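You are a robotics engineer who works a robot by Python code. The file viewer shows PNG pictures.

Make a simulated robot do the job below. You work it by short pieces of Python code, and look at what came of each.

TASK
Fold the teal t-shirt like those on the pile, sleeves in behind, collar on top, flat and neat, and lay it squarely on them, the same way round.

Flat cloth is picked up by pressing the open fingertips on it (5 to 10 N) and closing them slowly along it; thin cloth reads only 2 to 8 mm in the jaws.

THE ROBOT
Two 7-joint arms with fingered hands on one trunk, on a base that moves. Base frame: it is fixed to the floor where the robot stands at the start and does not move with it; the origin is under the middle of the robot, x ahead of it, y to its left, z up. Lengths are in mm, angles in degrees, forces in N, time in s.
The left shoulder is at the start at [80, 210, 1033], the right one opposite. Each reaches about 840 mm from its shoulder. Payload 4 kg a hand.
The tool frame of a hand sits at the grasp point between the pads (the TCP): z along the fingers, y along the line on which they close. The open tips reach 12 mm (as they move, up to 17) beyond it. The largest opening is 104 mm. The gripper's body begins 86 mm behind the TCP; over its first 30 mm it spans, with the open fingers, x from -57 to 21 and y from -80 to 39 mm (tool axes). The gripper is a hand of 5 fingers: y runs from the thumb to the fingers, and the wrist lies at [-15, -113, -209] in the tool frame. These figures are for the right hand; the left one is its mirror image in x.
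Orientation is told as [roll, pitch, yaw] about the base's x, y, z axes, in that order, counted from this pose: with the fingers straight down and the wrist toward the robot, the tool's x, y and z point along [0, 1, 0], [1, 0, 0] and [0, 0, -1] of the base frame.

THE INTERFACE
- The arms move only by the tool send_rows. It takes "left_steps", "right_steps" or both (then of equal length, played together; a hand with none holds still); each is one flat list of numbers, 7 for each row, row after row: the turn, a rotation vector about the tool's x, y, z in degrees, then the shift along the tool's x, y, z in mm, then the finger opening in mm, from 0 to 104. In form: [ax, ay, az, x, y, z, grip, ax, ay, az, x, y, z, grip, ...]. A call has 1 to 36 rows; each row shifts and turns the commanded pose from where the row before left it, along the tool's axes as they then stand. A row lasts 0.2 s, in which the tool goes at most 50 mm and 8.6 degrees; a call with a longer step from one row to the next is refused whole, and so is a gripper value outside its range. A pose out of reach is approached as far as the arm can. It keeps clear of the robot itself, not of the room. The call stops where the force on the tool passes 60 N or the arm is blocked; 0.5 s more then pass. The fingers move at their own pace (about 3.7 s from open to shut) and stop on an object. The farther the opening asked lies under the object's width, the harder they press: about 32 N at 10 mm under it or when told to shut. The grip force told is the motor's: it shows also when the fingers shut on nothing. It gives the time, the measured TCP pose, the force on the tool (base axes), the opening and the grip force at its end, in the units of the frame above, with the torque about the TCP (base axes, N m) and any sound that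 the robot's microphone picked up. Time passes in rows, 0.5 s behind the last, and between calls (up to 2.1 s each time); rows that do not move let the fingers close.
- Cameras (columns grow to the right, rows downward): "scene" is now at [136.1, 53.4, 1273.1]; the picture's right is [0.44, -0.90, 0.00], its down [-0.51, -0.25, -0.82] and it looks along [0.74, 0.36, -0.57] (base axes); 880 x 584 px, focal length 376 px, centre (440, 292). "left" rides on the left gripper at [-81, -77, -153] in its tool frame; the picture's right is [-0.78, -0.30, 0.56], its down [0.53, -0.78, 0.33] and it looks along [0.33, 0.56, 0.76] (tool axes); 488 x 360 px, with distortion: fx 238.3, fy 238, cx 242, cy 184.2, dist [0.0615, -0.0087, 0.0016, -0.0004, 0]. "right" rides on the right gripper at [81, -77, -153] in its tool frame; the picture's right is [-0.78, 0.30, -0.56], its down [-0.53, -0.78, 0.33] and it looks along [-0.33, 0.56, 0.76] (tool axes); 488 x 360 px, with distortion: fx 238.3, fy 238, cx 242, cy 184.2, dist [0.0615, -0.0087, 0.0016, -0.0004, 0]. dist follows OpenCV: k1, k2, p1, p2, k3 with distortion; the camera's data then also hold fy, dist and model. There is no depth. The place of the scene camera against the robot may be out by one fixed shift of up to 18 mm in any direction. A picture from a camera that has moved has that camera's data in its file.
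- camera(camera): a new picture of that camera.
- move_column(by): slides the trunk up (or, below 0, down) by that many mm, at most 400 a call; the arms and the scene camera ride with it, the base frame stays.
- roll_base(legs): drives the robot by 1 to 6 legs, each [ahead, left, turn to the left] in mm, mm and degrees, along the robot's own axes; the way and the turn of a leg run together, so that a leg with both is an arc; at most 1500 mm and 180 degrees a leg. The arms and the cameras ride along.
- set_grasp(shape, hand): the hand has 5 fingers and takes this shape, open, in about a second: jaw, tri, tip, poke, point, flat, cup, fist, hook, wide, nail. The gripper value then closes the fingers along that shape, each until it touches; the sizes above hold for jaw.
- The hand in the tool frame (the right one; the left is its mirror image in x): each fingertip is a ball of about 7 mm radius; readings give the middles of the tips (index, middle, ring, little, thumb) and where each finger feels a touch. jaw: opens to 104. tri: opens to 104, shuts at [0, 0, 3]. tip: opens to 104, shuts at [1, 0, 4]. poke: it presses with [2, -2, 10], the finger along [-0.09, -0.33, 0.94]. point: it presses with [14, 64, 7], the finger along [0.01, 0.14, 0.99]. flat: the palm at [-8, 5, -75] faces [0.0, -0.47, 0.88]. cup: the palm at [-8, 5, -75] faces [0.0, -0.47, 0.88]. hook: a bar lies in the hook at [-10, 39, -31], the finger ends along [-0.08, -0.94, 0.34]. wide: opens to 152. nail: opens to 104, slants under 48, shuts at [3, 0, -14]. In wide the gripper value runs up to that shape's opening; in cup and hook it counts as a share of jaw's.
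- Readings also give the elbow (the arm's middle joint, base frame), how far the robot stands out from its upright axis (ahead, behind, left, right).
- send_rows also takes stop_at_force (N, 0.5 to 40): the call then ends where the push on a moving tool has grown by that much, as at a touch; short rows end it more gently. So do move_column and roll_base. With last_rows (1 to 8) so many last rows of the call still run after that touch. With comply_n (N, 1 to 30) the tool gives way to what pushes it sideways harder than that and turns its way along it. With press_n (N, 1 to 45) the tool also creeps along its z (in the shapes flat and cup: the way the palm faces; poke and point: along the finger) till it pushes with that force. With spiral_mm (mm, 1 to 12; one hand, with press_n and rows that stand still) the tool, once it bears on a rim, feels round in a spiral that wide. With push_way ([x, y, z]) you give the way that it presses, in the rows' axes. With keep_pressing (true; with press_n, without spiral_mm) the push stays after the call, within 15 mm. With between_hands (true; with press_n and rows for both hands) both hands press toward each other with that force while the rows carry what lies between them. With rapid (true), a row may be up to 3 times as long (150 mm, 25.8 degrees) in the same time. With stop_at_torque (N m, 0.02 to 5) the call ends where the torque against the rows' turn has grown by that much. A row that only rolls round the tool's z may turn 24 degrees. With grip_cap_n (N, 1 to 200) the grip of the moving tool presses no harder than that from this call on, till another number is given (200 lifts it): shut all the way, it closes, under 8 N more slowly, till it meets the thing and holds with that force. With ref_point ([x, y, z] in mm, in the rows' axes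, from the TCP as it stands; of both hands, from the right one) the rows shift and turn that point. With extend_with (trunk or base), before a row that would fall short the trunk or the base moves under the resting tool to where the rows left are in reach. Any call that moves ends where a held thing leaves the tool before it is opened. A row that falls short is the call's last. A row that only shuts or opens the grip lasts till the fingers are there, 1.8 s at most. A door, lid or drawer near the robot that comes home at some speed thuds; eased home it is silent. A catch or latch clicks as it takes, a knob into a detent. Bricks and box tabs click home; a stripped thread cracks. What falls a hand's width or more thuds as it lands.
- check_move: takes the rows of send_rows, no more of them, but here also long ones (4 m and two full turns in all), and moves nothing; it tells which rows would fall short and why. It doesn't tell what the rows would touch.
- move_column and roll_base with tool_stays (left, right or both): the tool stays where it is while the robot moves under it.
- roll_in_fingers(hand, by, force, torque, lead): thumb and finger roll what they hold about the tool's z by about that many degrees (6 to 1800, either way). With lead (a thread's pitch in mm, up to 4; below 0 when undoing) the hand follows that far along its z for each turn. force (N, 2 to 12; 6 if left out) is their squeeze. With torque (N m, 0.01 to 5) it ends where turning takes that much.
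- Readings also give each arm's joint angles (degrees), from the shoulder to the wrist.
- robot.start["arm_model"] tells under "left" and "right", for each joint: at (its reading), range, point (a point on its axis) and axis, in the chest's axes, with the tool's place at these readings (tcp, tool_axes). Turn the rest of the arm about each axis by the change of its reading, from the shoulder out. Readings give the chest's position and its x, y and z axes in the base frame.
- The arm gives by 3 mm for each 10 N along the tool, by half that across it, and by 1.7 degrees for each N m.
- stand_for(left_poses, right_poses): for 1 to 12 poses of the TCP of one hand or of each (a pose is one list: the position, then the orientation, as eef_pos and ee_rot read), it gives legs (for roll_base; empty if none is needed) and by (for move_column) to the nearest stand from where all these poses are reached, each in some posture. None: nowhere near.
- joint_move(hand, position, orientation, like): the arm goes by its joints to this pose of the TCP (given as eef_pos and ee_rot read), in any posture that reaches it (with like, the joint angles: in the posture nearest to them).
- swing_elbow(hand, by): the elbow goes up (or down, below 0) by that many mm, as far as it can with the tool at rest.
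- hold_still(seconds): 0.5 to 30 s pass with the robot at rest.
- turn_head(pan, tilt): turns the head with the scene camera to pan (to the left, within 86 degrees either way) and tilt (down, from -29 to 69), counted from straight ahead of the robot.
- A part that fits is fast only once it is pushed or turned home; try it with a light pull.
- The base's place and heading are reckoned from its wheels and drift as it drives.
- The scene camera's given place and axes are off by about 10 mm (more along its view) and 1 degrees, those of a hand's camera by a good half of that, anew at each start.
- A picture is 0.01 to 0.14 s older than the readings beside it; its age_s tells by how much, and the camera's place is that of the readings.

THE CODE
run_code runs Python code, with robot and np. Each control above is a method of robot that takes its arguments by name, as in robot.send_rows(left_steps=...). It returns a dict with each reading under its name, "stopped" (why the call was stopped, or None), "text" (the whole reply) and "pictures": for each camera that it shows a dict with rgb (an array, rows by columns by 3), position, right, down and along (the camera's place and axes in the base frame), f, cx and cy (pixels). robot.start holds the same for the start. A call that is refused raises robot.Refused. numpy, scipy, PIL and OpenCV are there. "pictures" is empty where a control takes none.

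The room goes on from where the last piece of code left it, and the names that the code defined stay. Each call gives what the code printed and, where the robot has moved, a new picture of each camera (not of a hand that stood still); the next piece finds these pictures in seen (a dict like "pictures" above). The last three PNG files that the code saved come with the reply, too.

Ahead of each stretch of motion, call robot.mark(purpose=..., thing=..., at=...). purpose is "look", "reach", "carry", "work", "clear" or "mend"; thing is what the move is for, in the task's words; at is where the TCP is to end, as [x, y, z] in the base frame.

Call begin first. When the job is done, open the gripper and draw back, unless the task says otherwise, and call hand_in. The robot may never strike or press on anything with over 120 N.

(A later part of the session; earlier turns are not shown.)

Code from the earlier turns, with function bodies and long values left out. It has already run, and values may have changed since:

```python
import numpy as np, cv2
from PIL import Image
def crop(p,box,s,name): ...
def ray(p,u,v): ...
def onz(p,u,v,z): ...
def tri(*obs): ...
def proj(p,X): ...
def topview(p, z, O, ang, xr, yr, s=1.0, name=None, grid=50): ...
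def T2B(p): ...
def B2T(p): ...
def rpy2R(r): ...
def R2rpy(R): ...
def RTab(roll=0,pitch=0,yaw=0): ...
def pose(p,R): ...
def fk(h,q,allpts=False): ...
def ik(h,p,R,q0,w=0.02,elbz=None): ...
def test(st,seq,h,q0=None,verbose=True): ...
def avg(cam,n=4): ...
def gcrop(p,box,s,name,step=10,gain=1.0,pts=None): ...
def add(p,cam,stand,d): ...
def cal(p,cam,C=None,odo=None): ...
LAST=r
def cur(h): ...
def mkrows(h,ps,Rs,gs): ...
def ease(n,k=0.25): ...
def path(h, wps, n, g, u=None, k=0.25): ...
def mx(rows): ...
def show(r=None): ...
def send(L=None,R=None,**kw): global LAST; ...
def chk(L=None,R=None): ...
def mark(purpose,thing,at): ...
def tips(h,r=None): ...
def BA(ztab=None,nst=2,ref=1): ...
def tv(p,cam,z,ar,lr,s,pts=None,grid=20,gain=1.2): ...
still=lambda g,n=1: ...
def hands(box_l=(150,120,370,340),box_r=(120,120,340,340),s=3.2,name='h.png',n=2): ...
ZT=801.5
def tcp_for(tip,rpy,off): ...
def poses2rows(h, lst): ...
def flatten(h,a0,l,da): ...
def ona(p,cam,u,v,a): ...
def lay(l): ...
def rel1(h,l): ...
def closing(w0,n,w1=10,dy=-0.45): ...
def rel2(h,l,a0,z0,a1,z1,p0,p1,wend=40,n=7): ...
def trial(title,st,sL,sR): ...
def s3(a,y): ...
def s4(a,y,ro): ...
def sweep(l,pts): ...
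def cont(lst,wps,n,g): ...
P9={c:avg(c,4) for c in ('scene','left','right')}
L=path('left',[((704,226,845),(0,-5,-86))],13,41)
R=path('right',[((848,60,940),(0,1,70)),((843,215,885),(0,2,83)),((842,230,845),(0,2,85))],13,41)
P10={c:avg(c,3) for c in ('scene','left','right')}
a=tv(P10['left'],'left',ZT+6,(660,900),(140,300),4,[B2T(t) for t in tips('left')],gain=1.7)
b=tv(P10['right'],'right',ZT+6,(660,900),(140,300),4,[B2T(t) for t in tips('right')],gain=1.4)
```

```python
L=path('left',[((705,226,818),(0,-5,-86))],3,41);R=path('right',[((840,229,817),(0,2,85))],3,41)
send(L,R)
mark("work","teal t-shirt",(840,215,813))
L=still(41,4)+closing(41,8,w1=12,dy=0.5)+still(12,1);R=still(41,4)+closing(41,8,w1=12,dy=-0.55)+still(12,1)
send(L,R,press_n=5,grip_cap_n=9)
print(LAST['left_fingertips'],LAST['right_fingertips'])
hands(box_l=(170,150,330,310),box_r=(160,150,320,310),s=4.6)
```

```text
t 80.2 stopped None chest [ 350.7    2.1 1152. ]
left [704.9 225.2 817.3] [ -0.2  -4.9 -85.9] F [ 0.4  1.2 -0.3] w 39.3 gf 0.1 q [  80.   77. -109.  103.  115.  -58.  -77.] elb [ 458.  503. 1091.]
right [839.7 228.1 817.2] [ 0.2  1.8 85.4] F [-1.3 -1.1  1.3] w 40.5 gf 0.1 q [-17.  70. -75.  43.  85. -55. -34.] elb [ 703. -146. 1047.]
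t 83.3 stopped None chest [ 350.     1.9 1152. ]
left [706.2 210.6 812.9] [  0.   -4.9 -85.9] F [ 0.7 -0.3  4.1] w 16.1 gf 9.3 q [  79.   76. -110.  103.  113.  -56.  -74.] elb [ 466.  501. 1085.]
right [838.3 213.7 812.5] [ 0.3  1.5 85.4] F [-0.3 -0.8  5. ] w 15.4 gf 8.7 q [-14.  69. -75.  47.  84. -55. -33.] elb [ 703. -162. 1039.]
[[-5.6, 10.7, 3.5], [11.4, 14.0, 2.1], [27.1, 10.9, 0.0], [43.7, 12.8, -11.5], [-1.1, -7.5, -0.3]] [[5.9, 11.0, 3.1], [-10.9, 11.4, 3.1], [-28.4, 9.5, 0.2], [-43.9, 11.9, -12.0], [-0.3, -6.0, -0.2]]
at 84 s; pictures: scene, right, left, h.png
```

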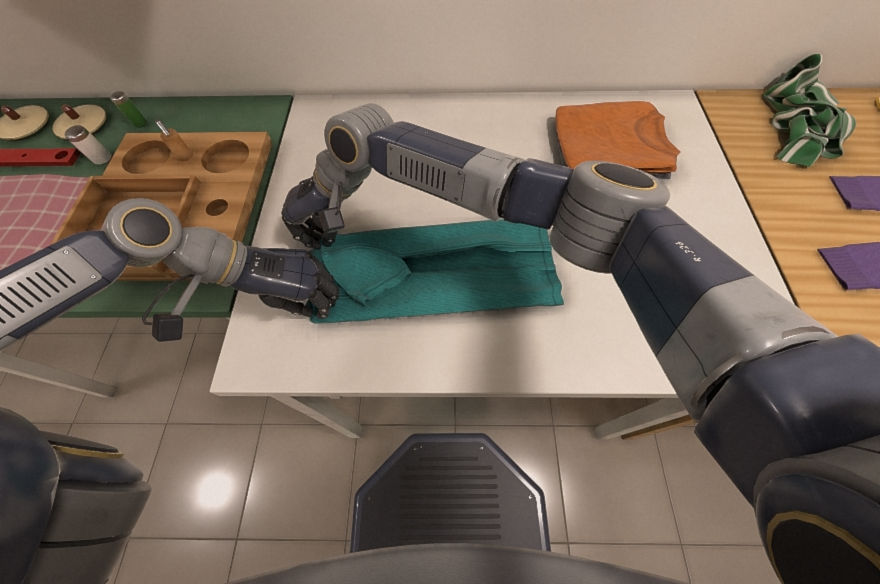

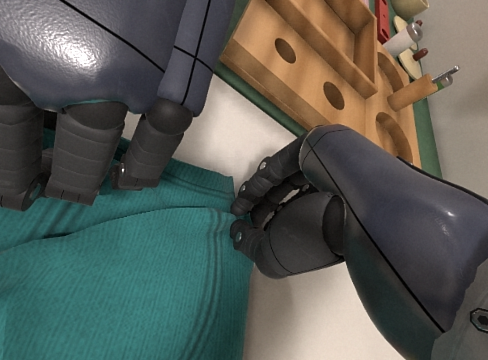

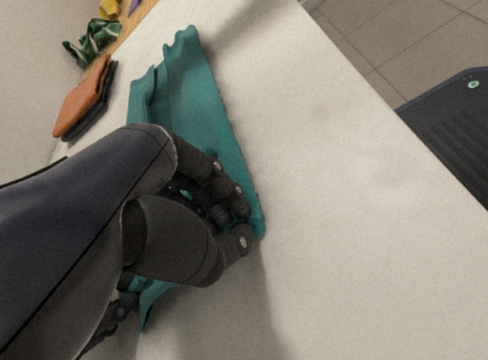

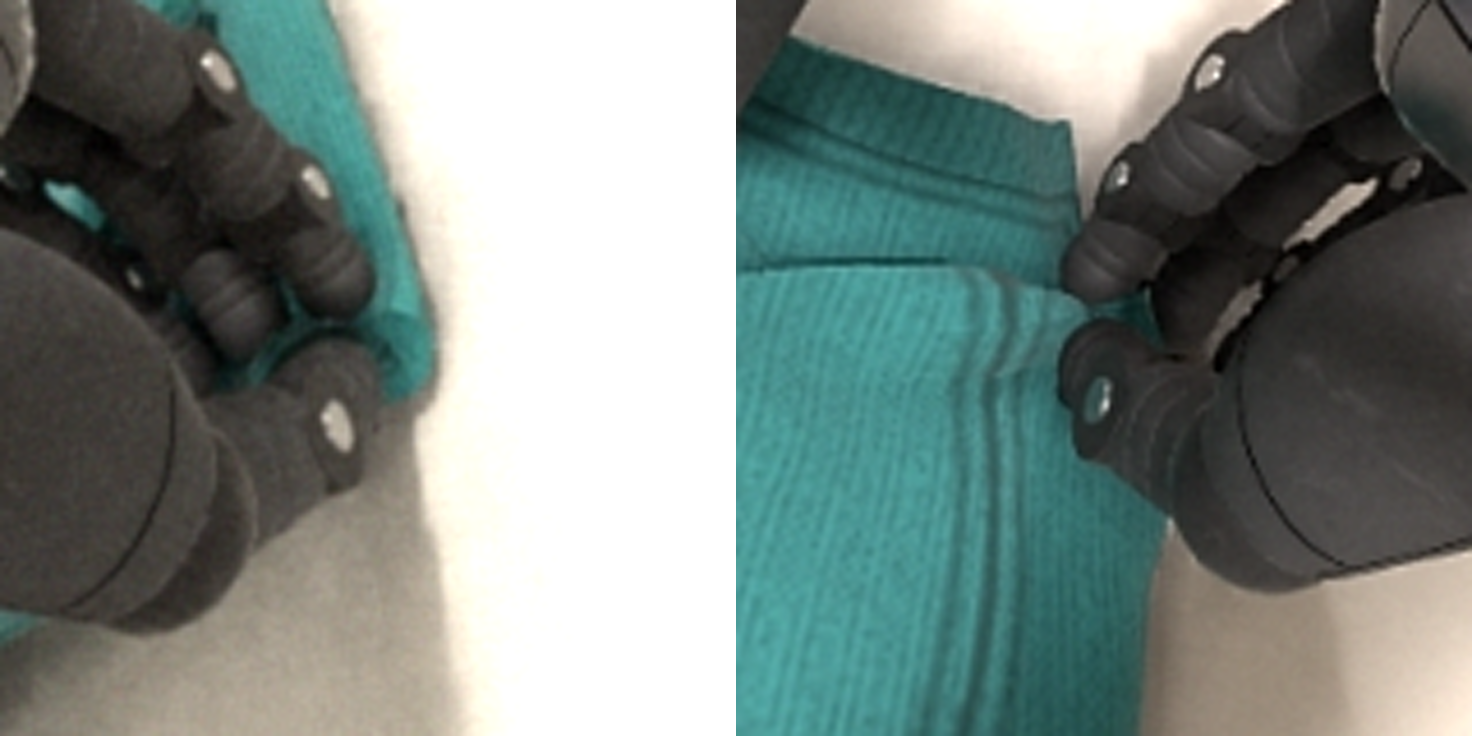

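```python
P11={c:avg(c,5) for c in ('scene','left','right')}
a=tv(P11['left'],'left',ZT+6,(660,900),(140,300),4,[B2T(t) for t in tips('left')],gain=1.7);b=tv(P11['right'],'right',ZT+6,(660,900),(140,300),4,[B2T(t) for t in tips('right')],gain=1.4)
Image.fromarray(np.hstack([a,b])).save('a.png')
gcrop(P11['right'],(190,165,290,265),10,'b.png',gain=2.2)
gcrop(P11['left'],(90,170,290,350),6,'c.png',gain=2.2)
```

```text
at 84 s; pictures: a.png, b.png, c.png
```

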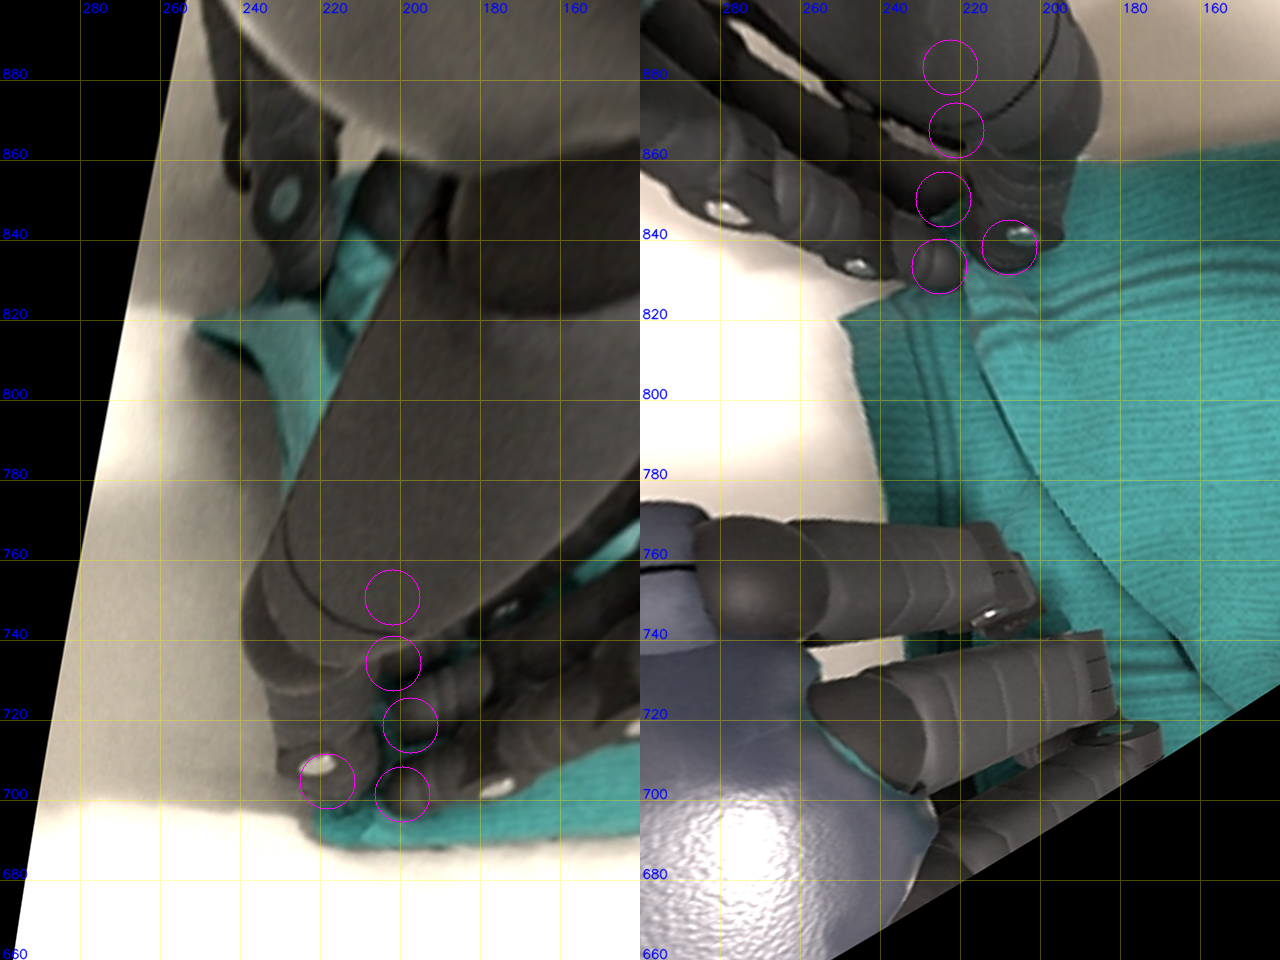

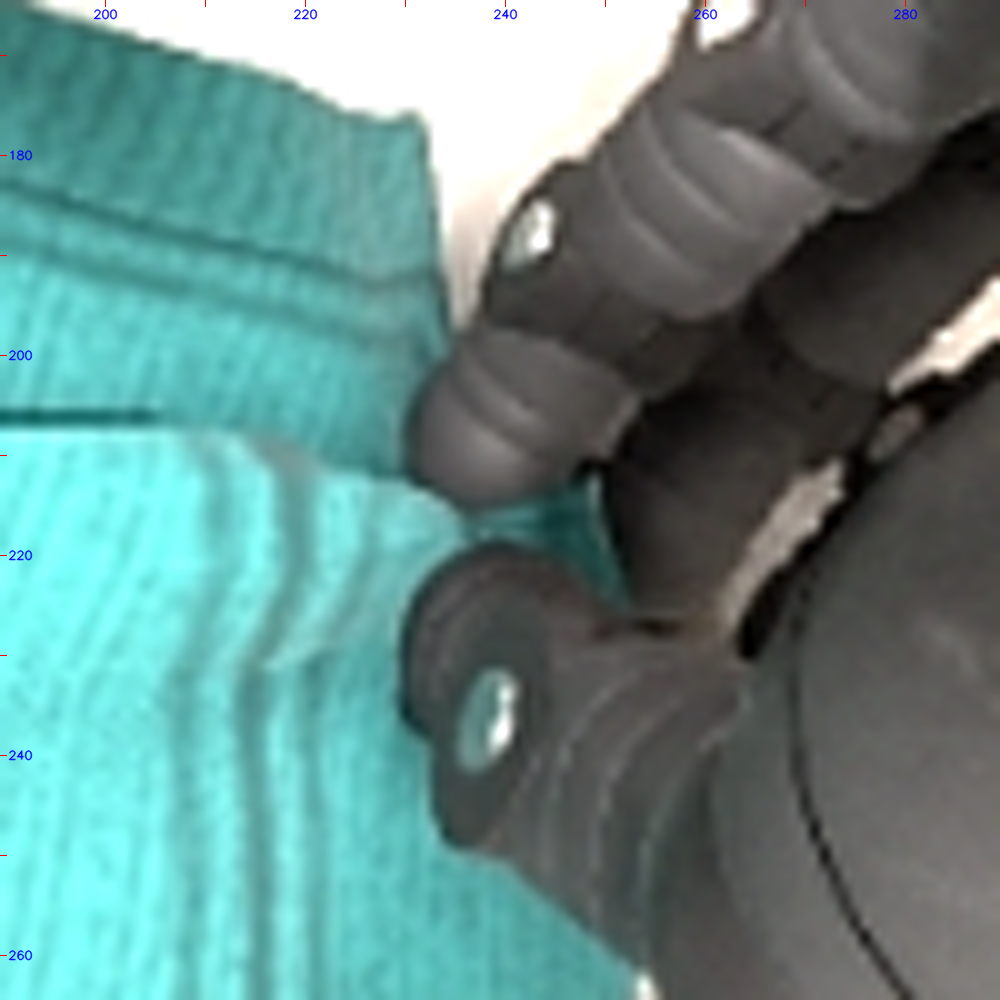

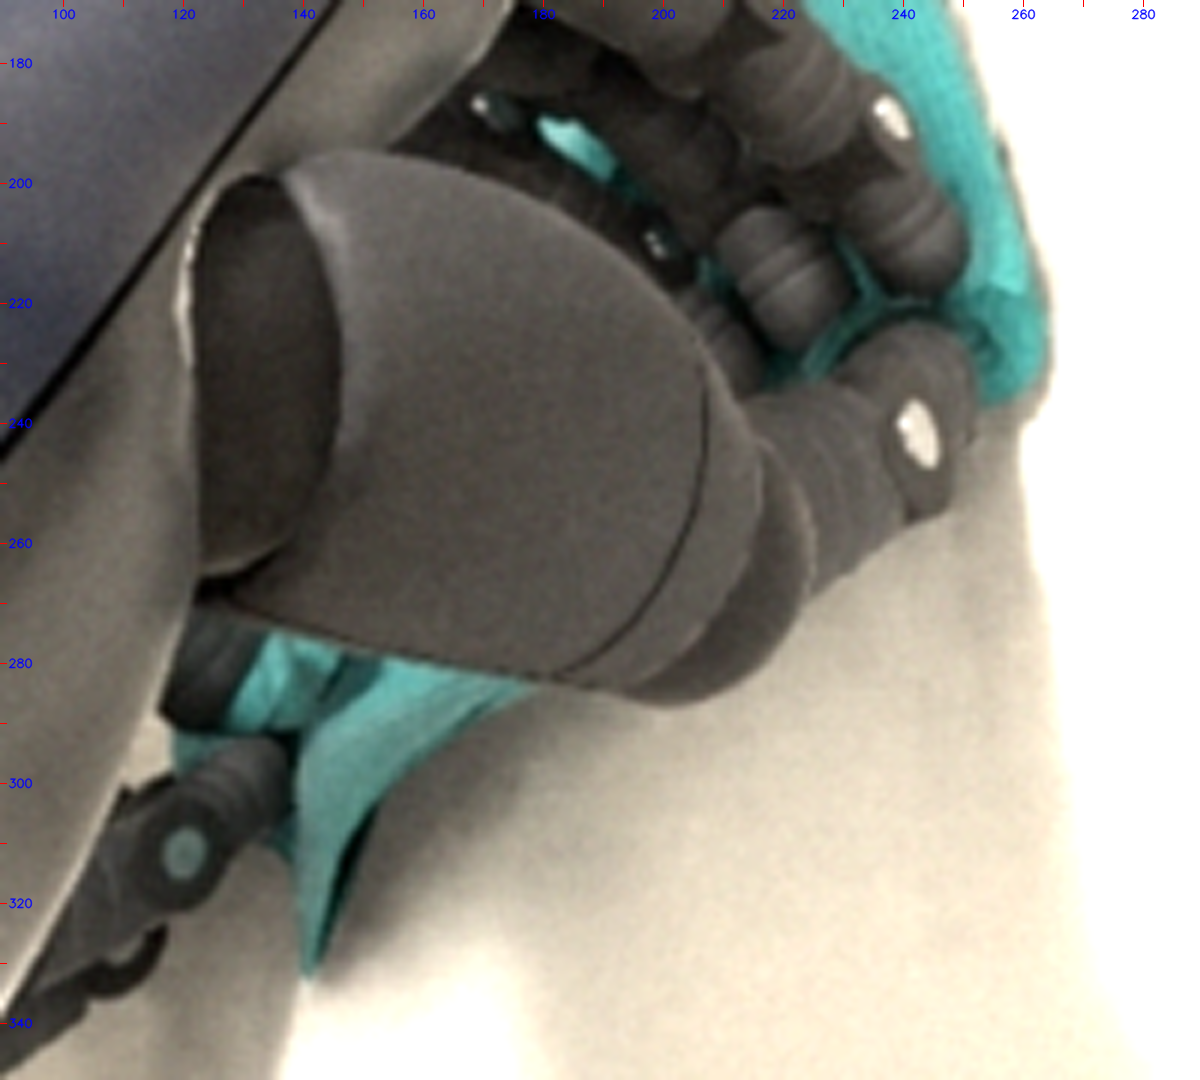

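```python
rows=still(7,1)+still(2,2)
send(rows,rows,press_n=3)
L=path('left',[((707,204,850),(0,-3,-86))],5,2);R=path('right',[((839,207,850),(0,0,85))],5,2)
send(L,R)
print(LAST['left_fingertips'],LAST['right_fingertips'])
hands(box_l=(90,130,330,360),box_r=(100,130,340,360),s=3.2)
```

```text
t 84.8 stopped None chest [ 350.2    1.6 1152. ]
left [705.9 210.2 813.6] [  0.   -4.9 -85.9] F [ 0.4 -1.1  3.2] w 10.3 gf 8.9 q [  79.   76. -110.  103.  113.  -56.  -74.] elb [ 465.  501. 1085.]
right [838.1 212.9 813.2] [ 0.2  1.6 85.4] F [ 0.  -1.6  4.5] w 8.1 gf 9.2 q [-14.  69. -75.  47.  83. -55. -33.] elb [ 703. -162. 1040.]
    left_mean force: [0.48, -1.0, 3.91]
    right_mean force: [0.66, -0.96, 4.62]
t 86.3 stopped None chest [ 350.8    1.8 1152. ]
left [706.9 204.2 849. ] [ -0.1  -2.9 -86.3] F [ 0.9  0.2 -1. ] w 6.9 gf 8.8 q [  77.   80. -105.  107.  113.  -58.  -68.] elb [ 475.  504. 1108.]
right [839.5 206.1 849.6] [ 0.   0.4 84.9] F [ 1.  -0.9 -0.4] w 7.1 gf 8.7 q [-10.  71. -74.  53.  82. -58. -30.] elb [ 709. -178. 1050.]
[[-6.4, 9.3, 4.4], [10.5, 8.8, 2.8], [27.0, 4.8, 1.0], [43.3, 7.5, -12.6], [-1.0, -5.8, 1.0]] [[5.3, 9.9, 3.3], [-11.0, 8.3, 3.7], [-27.8, 3.5, -0.2], [-43.4, 6.4, -11.9], [-0.6, -4.4, 0.4]]
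at 86 s; pictures: scene, right, left, h.png
```

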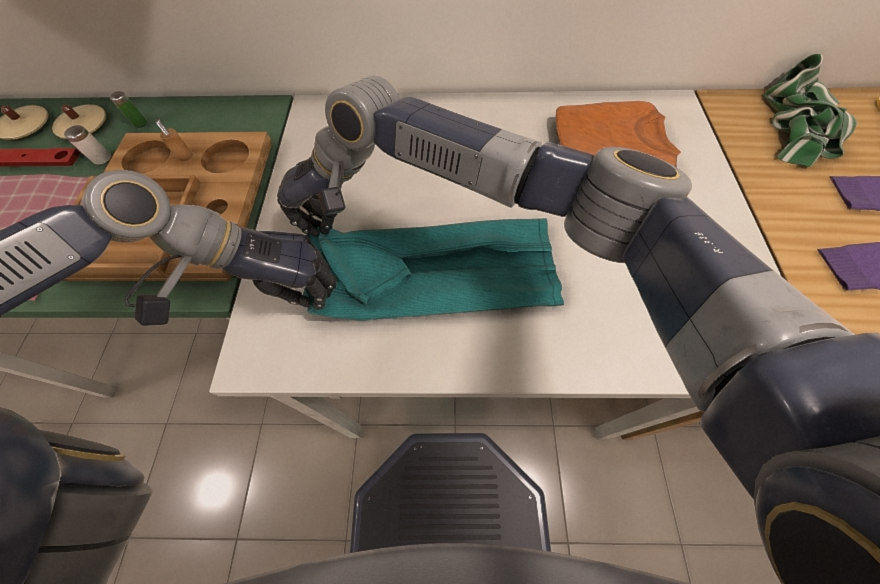

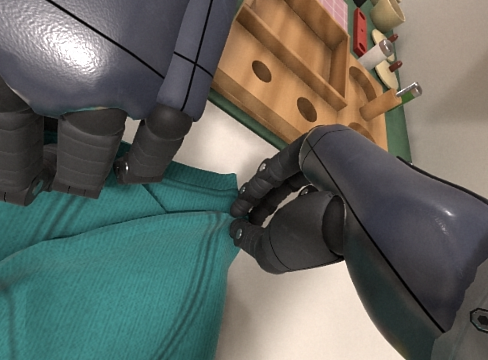

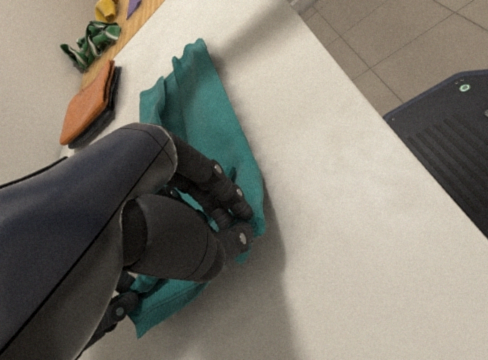

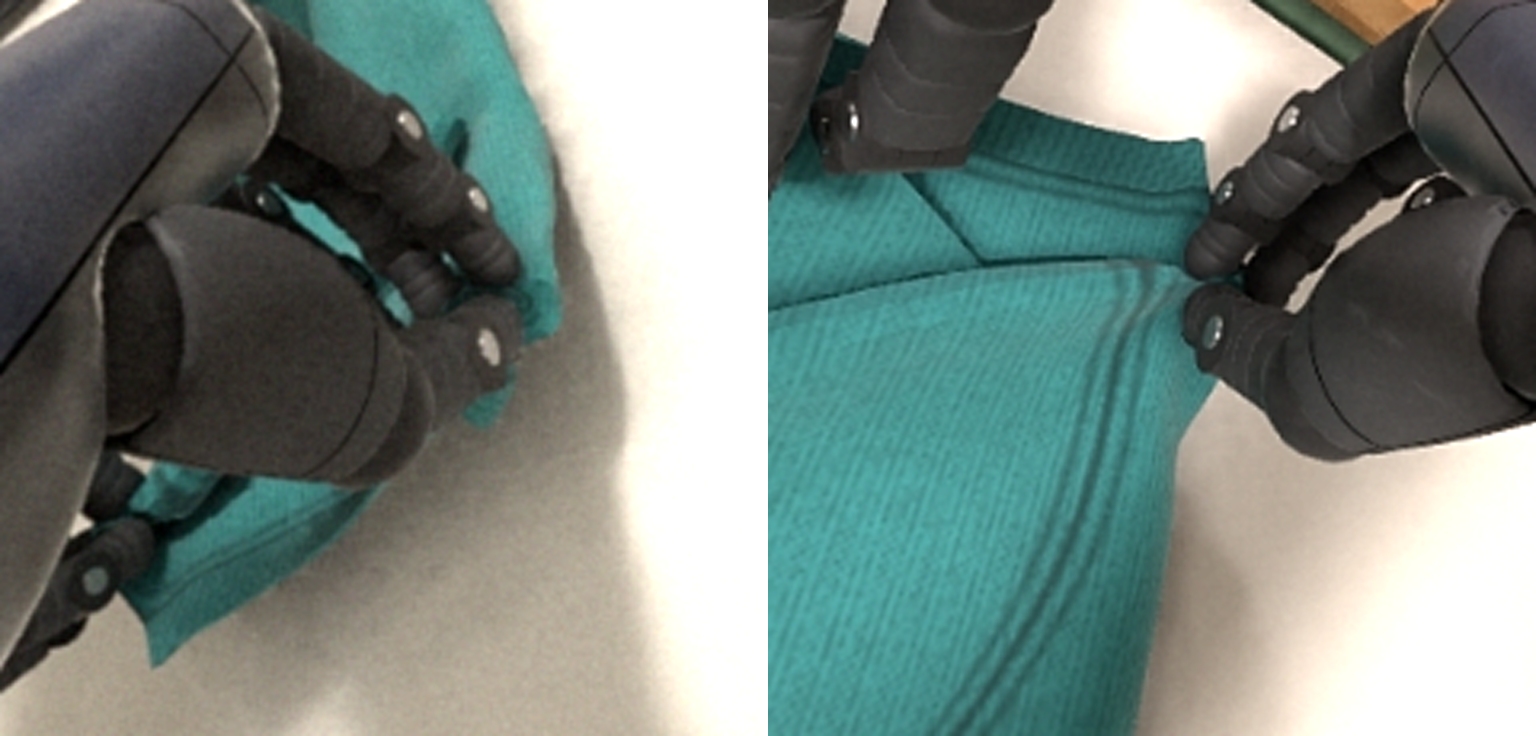

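```python
W=[(150,905,.08),(35,940,.35),(-60,915,.6),(-130,870,.85),(-161,840,1)]
def foldpath(h):
    out=[]
    for l,z,s in W:
        f=(207-l)/368
        if h=='left': out.append(((707+20*f,l-2*(1-f),z),(0,-3+36*s,-86-3*f)))
        else: out.append(((839.5+20.5*f,l,z),(0,-33*s,85+3*f)))
    return out
L=path('left',foldpath('left'),16,2);R=path('right',foldpath('right'),16,2)
chk(L,R)
test((350,0,1152),[(str(i),w[0],w[1]) for i,w in enumerate(foldpath('left'))],'left',LAST['left_joint angles'])
test((350,0,1152),[(str(i),w[0],w[1]) for i,w in enumerate(foldpath('right'))],'right',LAST['right_joint angles']);
```

```text
L max (np.float64(34.8), np.float64(3.6))
R max (np.float64(34.9), np.float64(3.3))
every row is in reach
left fingertips at the last pose, as now bent (base frame): [[733.0, 112.0, 830.0], [748.0, 119.0, 832.0], [763.0, 126.0, 836.0], [780.0, 125.0, 845.0], [733.0, 124.0, 842.0]]
right fingertips at the last pose, as now bent (base frame): [[849.0, 176.0, 841.0], [865.0, 180.0, 840.0], [883.0, 181.0, 840.0], [899.0, 182.0, 852.0], [859.0, 165.0, 834.0]]
l 0          err   0.0  0.0 q [ 67.  89. -98. 113. 114. -56. -51.] elb [ 527.  492. 1151.] wr [ 718.  263. 1114.]
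l 1          err   0.0  0.0 q [ 36. 102. -96. 109. 109. -54. -20.] elb [ 652.  397. 1221.] wr [ 728.  111. 1165.]
l 2          err   0.0  0.0 q [   9.  103. -103.   93.  105.  -58.   -7.] elb [ 713.  271. 1223.] wr [ 735.  -19. 1150.]
l 3          err   0.0  0.0 q [ -13.   96. -108.   73.  103.  -65.   -7.] elb [ 722.  162. 1193.] wr [ 740. -126. 1108.]
l 4          err   0.0  0.0 q [ -24.   91. -111.   58.  103.  -69.  -10.] elb [ 710.  105. 1168.] wr [ 742. -180. 1077.]
r 0          err   0.0  0.0 q [  1.  73. -72.  65.  85. -63. -29.] elb [ 712. -237. 1057.] wr [ 848.   26. 1109.]
r 1          err   0.0  0.0 q [ 23.  67. -66.  79.  92. -69. -41.] elb [ 671. -336. 1026.] wr [ 854. -119. 1122.]
r 2          err   0.0  0.0 q [ 38.  57. -63.  78. 100. -76. -60.] elb [ 611. -378.  981.] wr [ 861. -238. 1073.]
r 3          err   0.0  0.0 q [ 45.  50. -60.  67. 106. -84. -80.] elb [ 574. -383.  952.] wr [ 865. -329. 1001.]
r 4          err   0.0  0.0 q [ 46.  48. -58.  57. 109. -88. -91.] elb [ 567. -379.  945.] wr [ 868. -371.  954.]
at 86 s; pictures: scene
```

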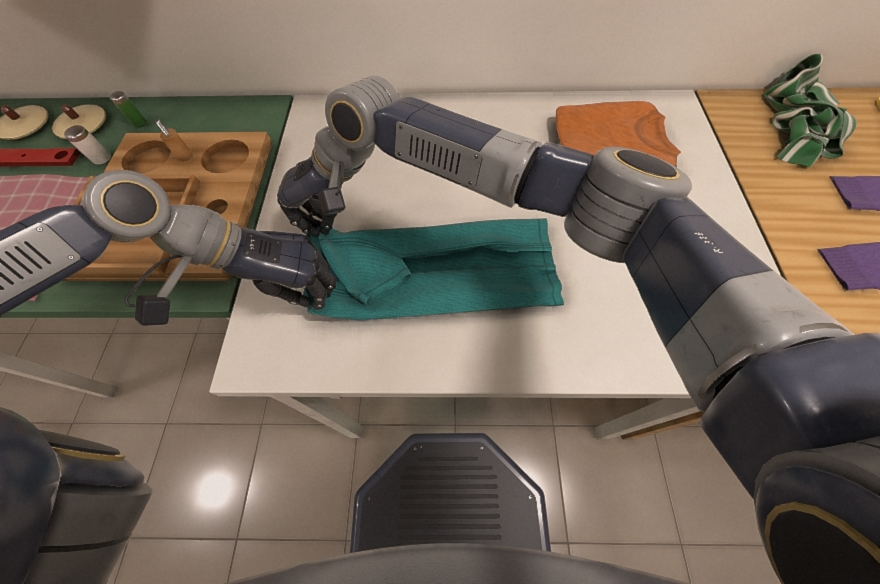

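```python
L=path('left',foldpath('left')[:4],14,2);R=path('right',foldpath('right')[:4],14,2)
mark("work","teal t-shirt",(860,-161,840))
send(L,R)
P12={c:avg(c,3) for c in ('scene','left','right')}
gcrop(P12['scene'],(370,170,620,330),6,'a.png',gain=1.7)
```

```text
t 90.3 stopped None chest [ 351.2   -1.1 1150.8]
left [ 726.4 -130.3  868.8] [  0.4  27.8 -88.3] F [ 0.6 -1.7 -1.5] w 6.9 gf 8.8 q [ -14.   98. -110.   73.  105.  -64.   -6.] elb [ 719.  160. 1199.]
right [ 857.8 -129.3  867.9] [ -0.1 -27.9  87.5] F [ 0.4 -1.4  0.1] w 6.9 gf 8.3 q [ 47.  50. -61.  69. 106. -83. -79.] elb [ 570. -385.  953.]
at 90 s; pictures: scene, right, left, a.png
```

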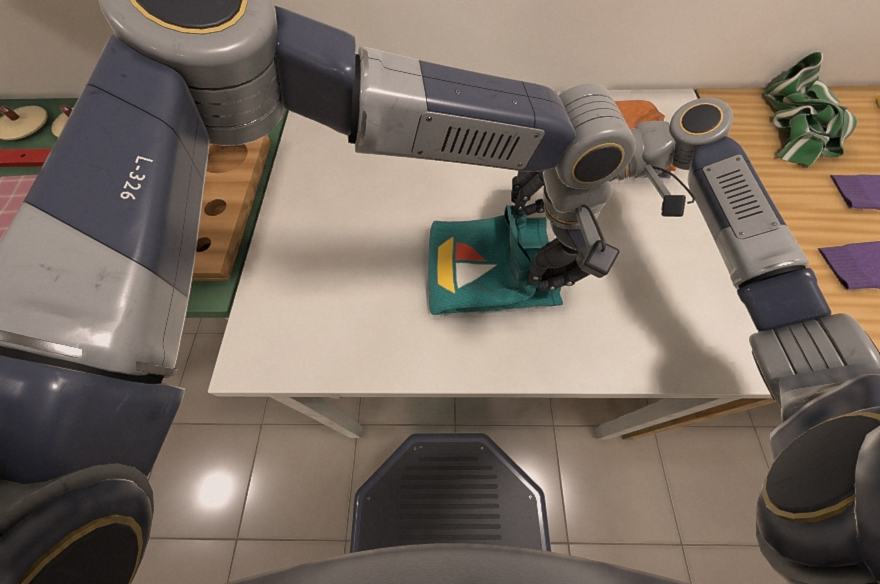

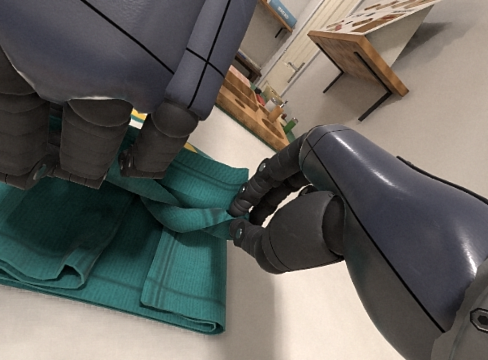

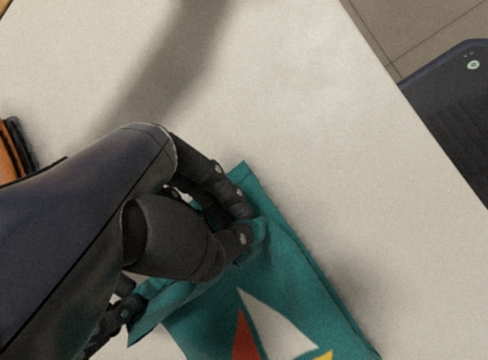

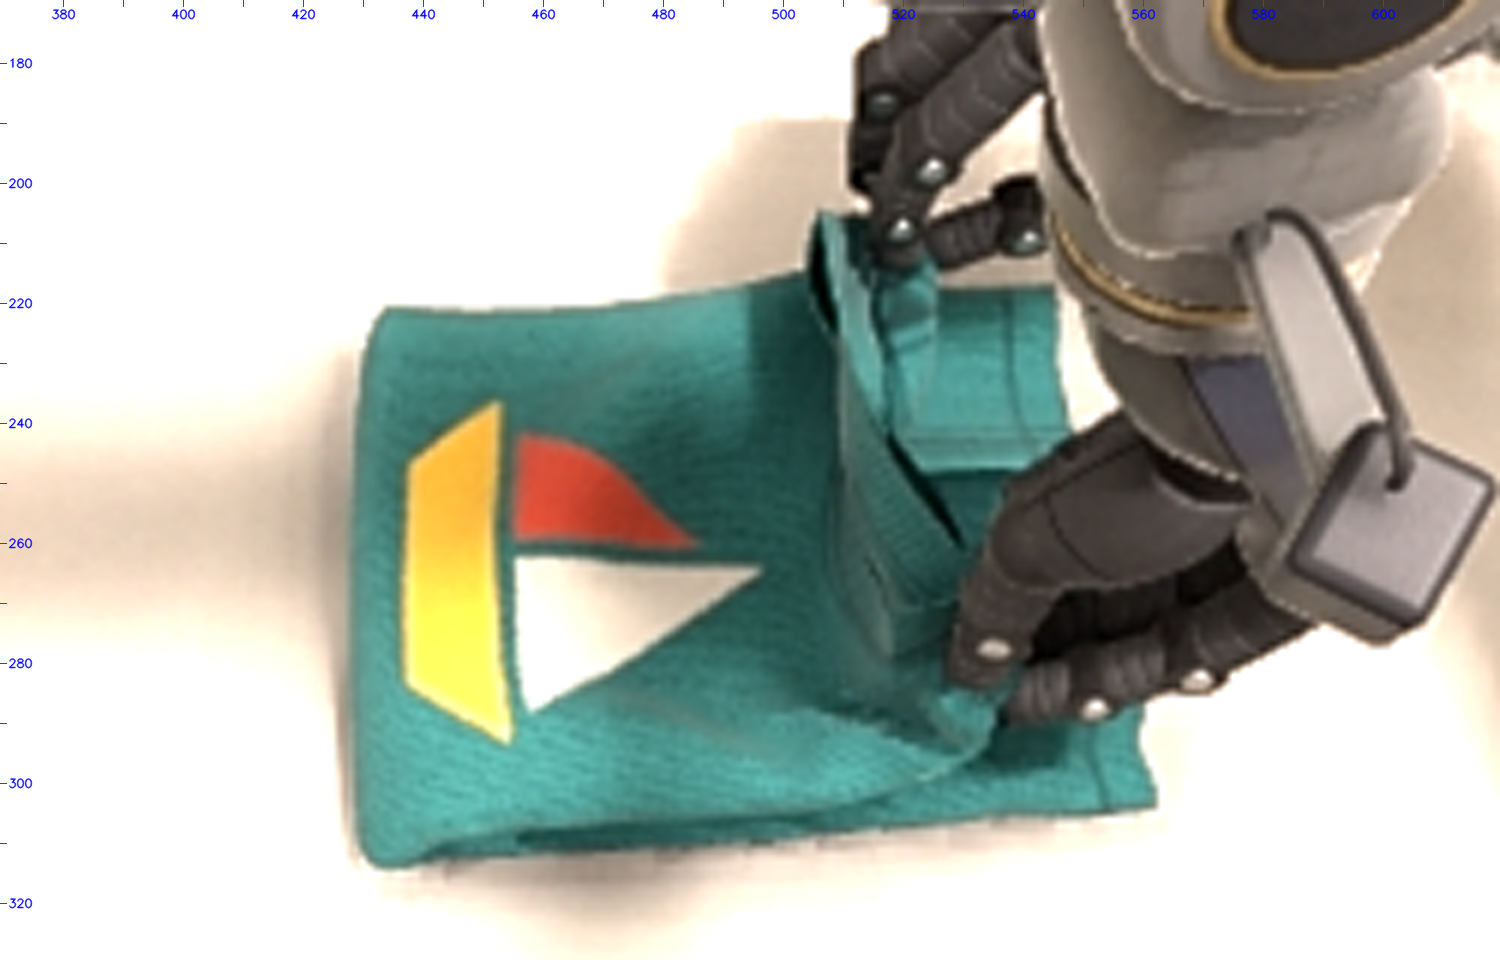

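```python
Image.fromarray(tv(P12['scene'],'scene',ZT+10,(680,920),(-220,80),4,grid=20,gain=1.6)).save('b.png')
gcrop(P12['right'],(0,120,300,350),4.5,'a.png',gain=1.6)
for q in [(224,331),(141,303)]: print(B2T(onz(cal(P12['right'],'right'),*q,ZT+4)))
print(B2T(onz(cal(P12['left'],'left'),243,160,ZT+4)))
```

```text
[ 888.3 -174.7  805.5]
[ 820.5 -174.6  805.5]
[ 717.1 -183.5  805.5]
at 90 s; pictures: b.png, a.png
```

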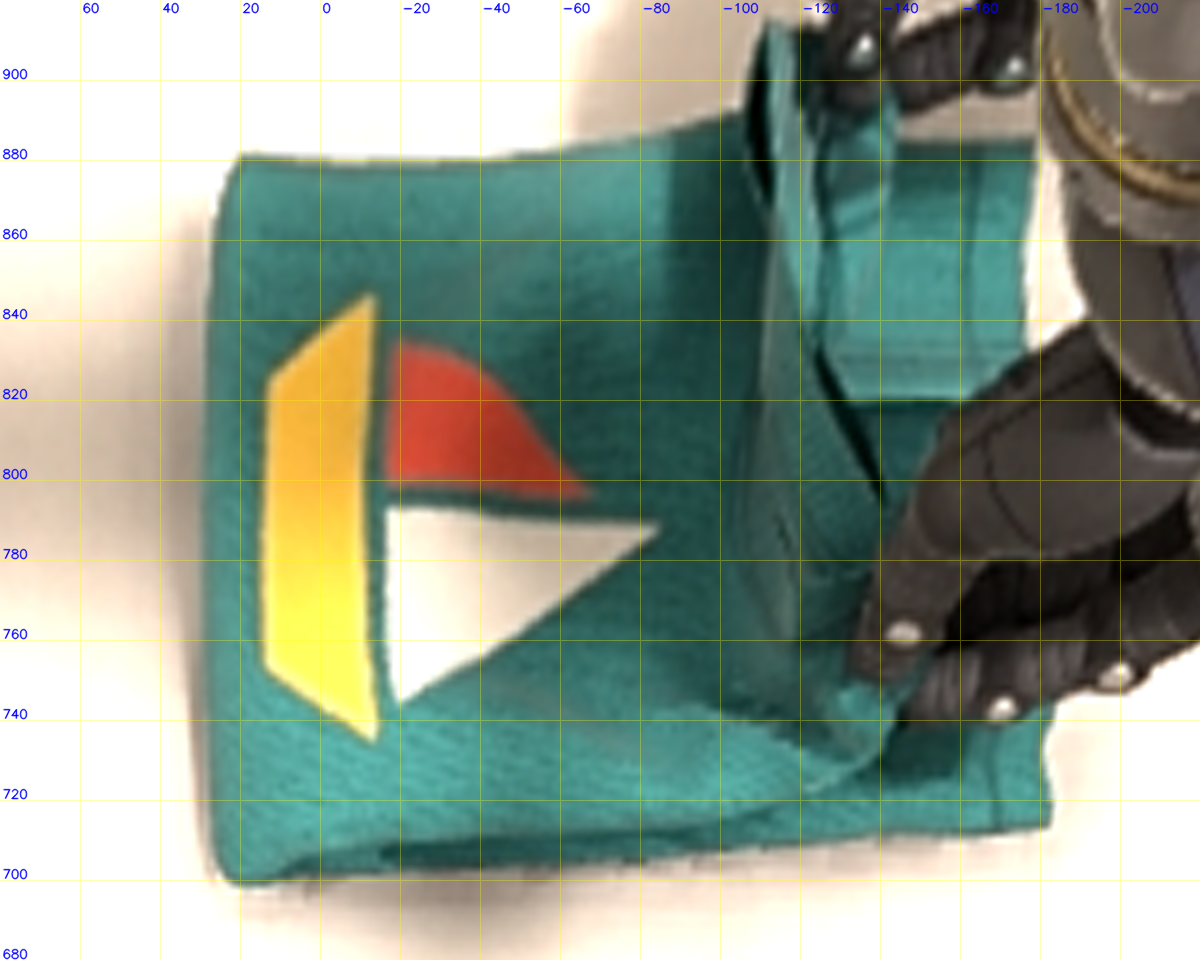

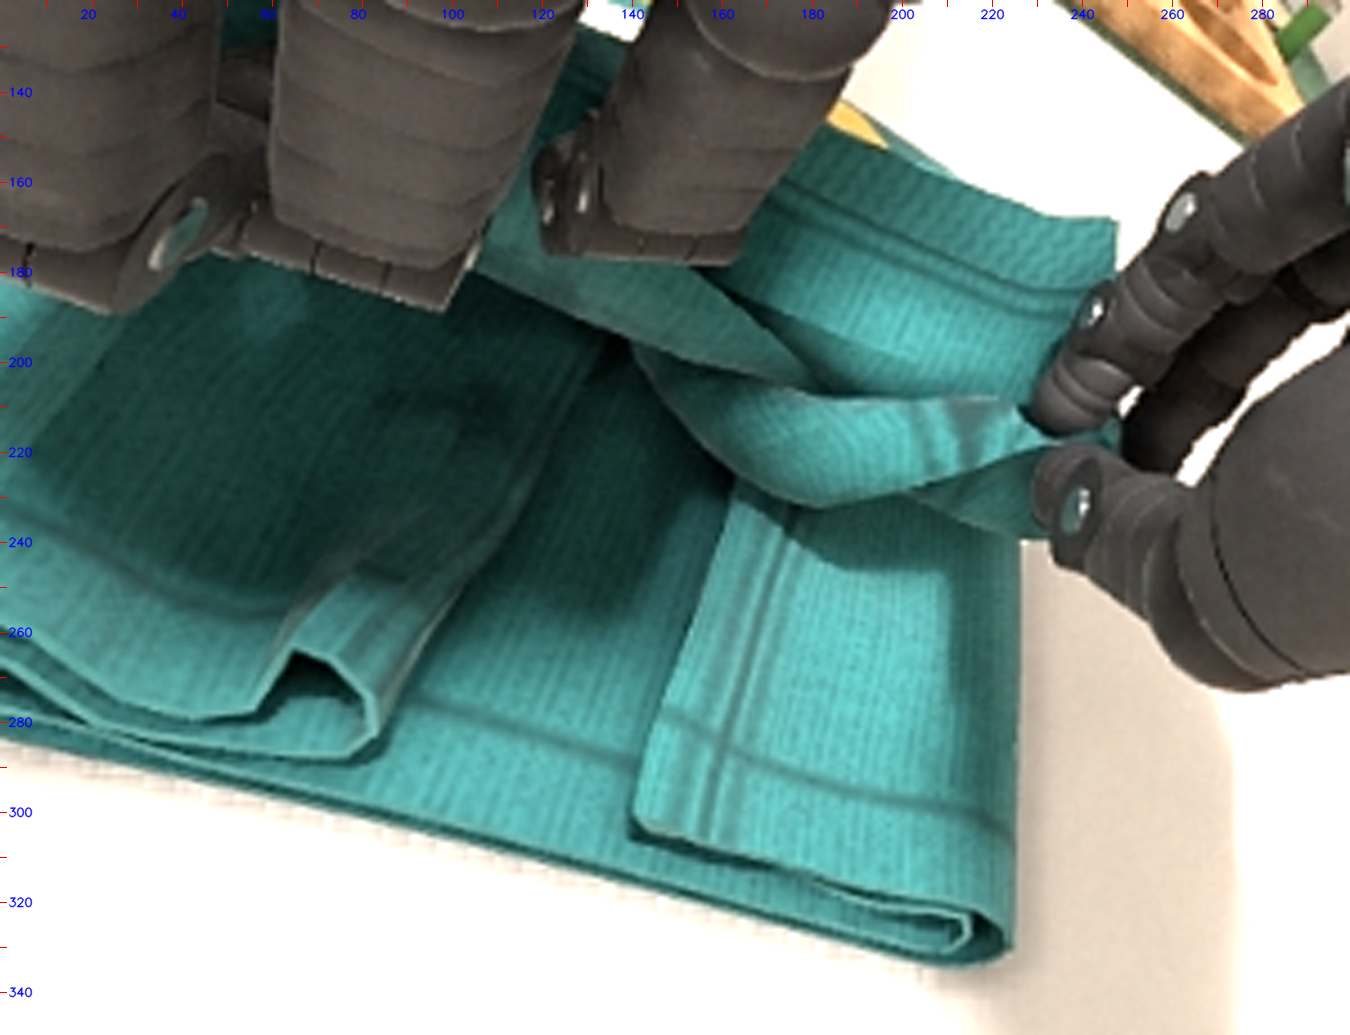

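```python
L=path('left',[((729,-158,834),(0,33,-89))],5,2);R=path('right',[((863,-156,833),(0,-33,88))],5,2)
send(L,R)
mark("clear","teal t-shirt",(863,-172,835))
def rel3(h,a,l,z,pit,yaw,sg,n=7,wend=36):
    # the digit on the fold side (sg: -1 thumb, +1 fingers) stays nearly still
    R_=rpy2R((0,pit,yaw));off=lambda w:np.array([0,sg*(6+w/2),2.5])
    tip=np.array([a,l,z])+R_@off(6);lst=[]
    for i in range(n):
        s=(i+1)/n;g=min(wend,12+(wend-12)*(i+1)/(n-2));w=6+(wend-6)*s;p=pit*(1-0.6*s)
        lst.append((tcp_for(tip+[0,-4*s,-2*s],(0,p,yaw),off(w)),(0,p,yaw),g))
    return lst
L=poses2rows('left',rel3('left',729,-158,834,33,-89,-1));R=poses2rows('right',rel3('right',863,-156,833,-33,88,1))
send(L,R)
P13={c:avg(c,3) for c in ('scene','left','right')}
gcrop(P13['scene'],(400,170,620,330),6,'a.png',gain=1.7)
gcrop(P13['right'],(0,100,300,350),4,'b.png',gain=1.6)
```

```text
t 91.7 stopped None chest [ 351.2   -1.4 1151.6]
left [ 728.9 -158.3  834.5] [ -0.6  32.9 -89.4] F [-0.2 -0.5  0.8] w 6.9 gf 8.9 q [ -24.   92. -113.   58.  106.  -68.  -10.] elb [ 709.  107. 1171.]
right [ 863.1 -155.5  833.1] [  0.1 -33.5  88.4] F [-0.2 -2.5 -0.4] w 6.9 gf 9.2 q [ 46.  49. -60.  56. 111. -87. -92.] elb [ 569. -379.  947.]
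t 93.8 stopped None chest [ 351.2   -1.  1152.5]
left [ 729.3 -176.9  832. ] [  0.1  13.3 -89.2] F [0.2 0.8 0.3] w 35.4 gf 0.0 q [ -12.   91. -110.   73.  100.  -47.   -8.] elb [ 725.  170. 1163.]
right [ 863.  -174.9  830.7] [ -0.1 -13.   87.7] F [ 0.8 -1.7  2.2] w 35.4 gf 0.1 q [ 48.  56. -67.  67.  98. -83. -79.] elb [ 578. -402.  976.]
at 94 s; pictures: scene, right, left, a.png, b.png
```

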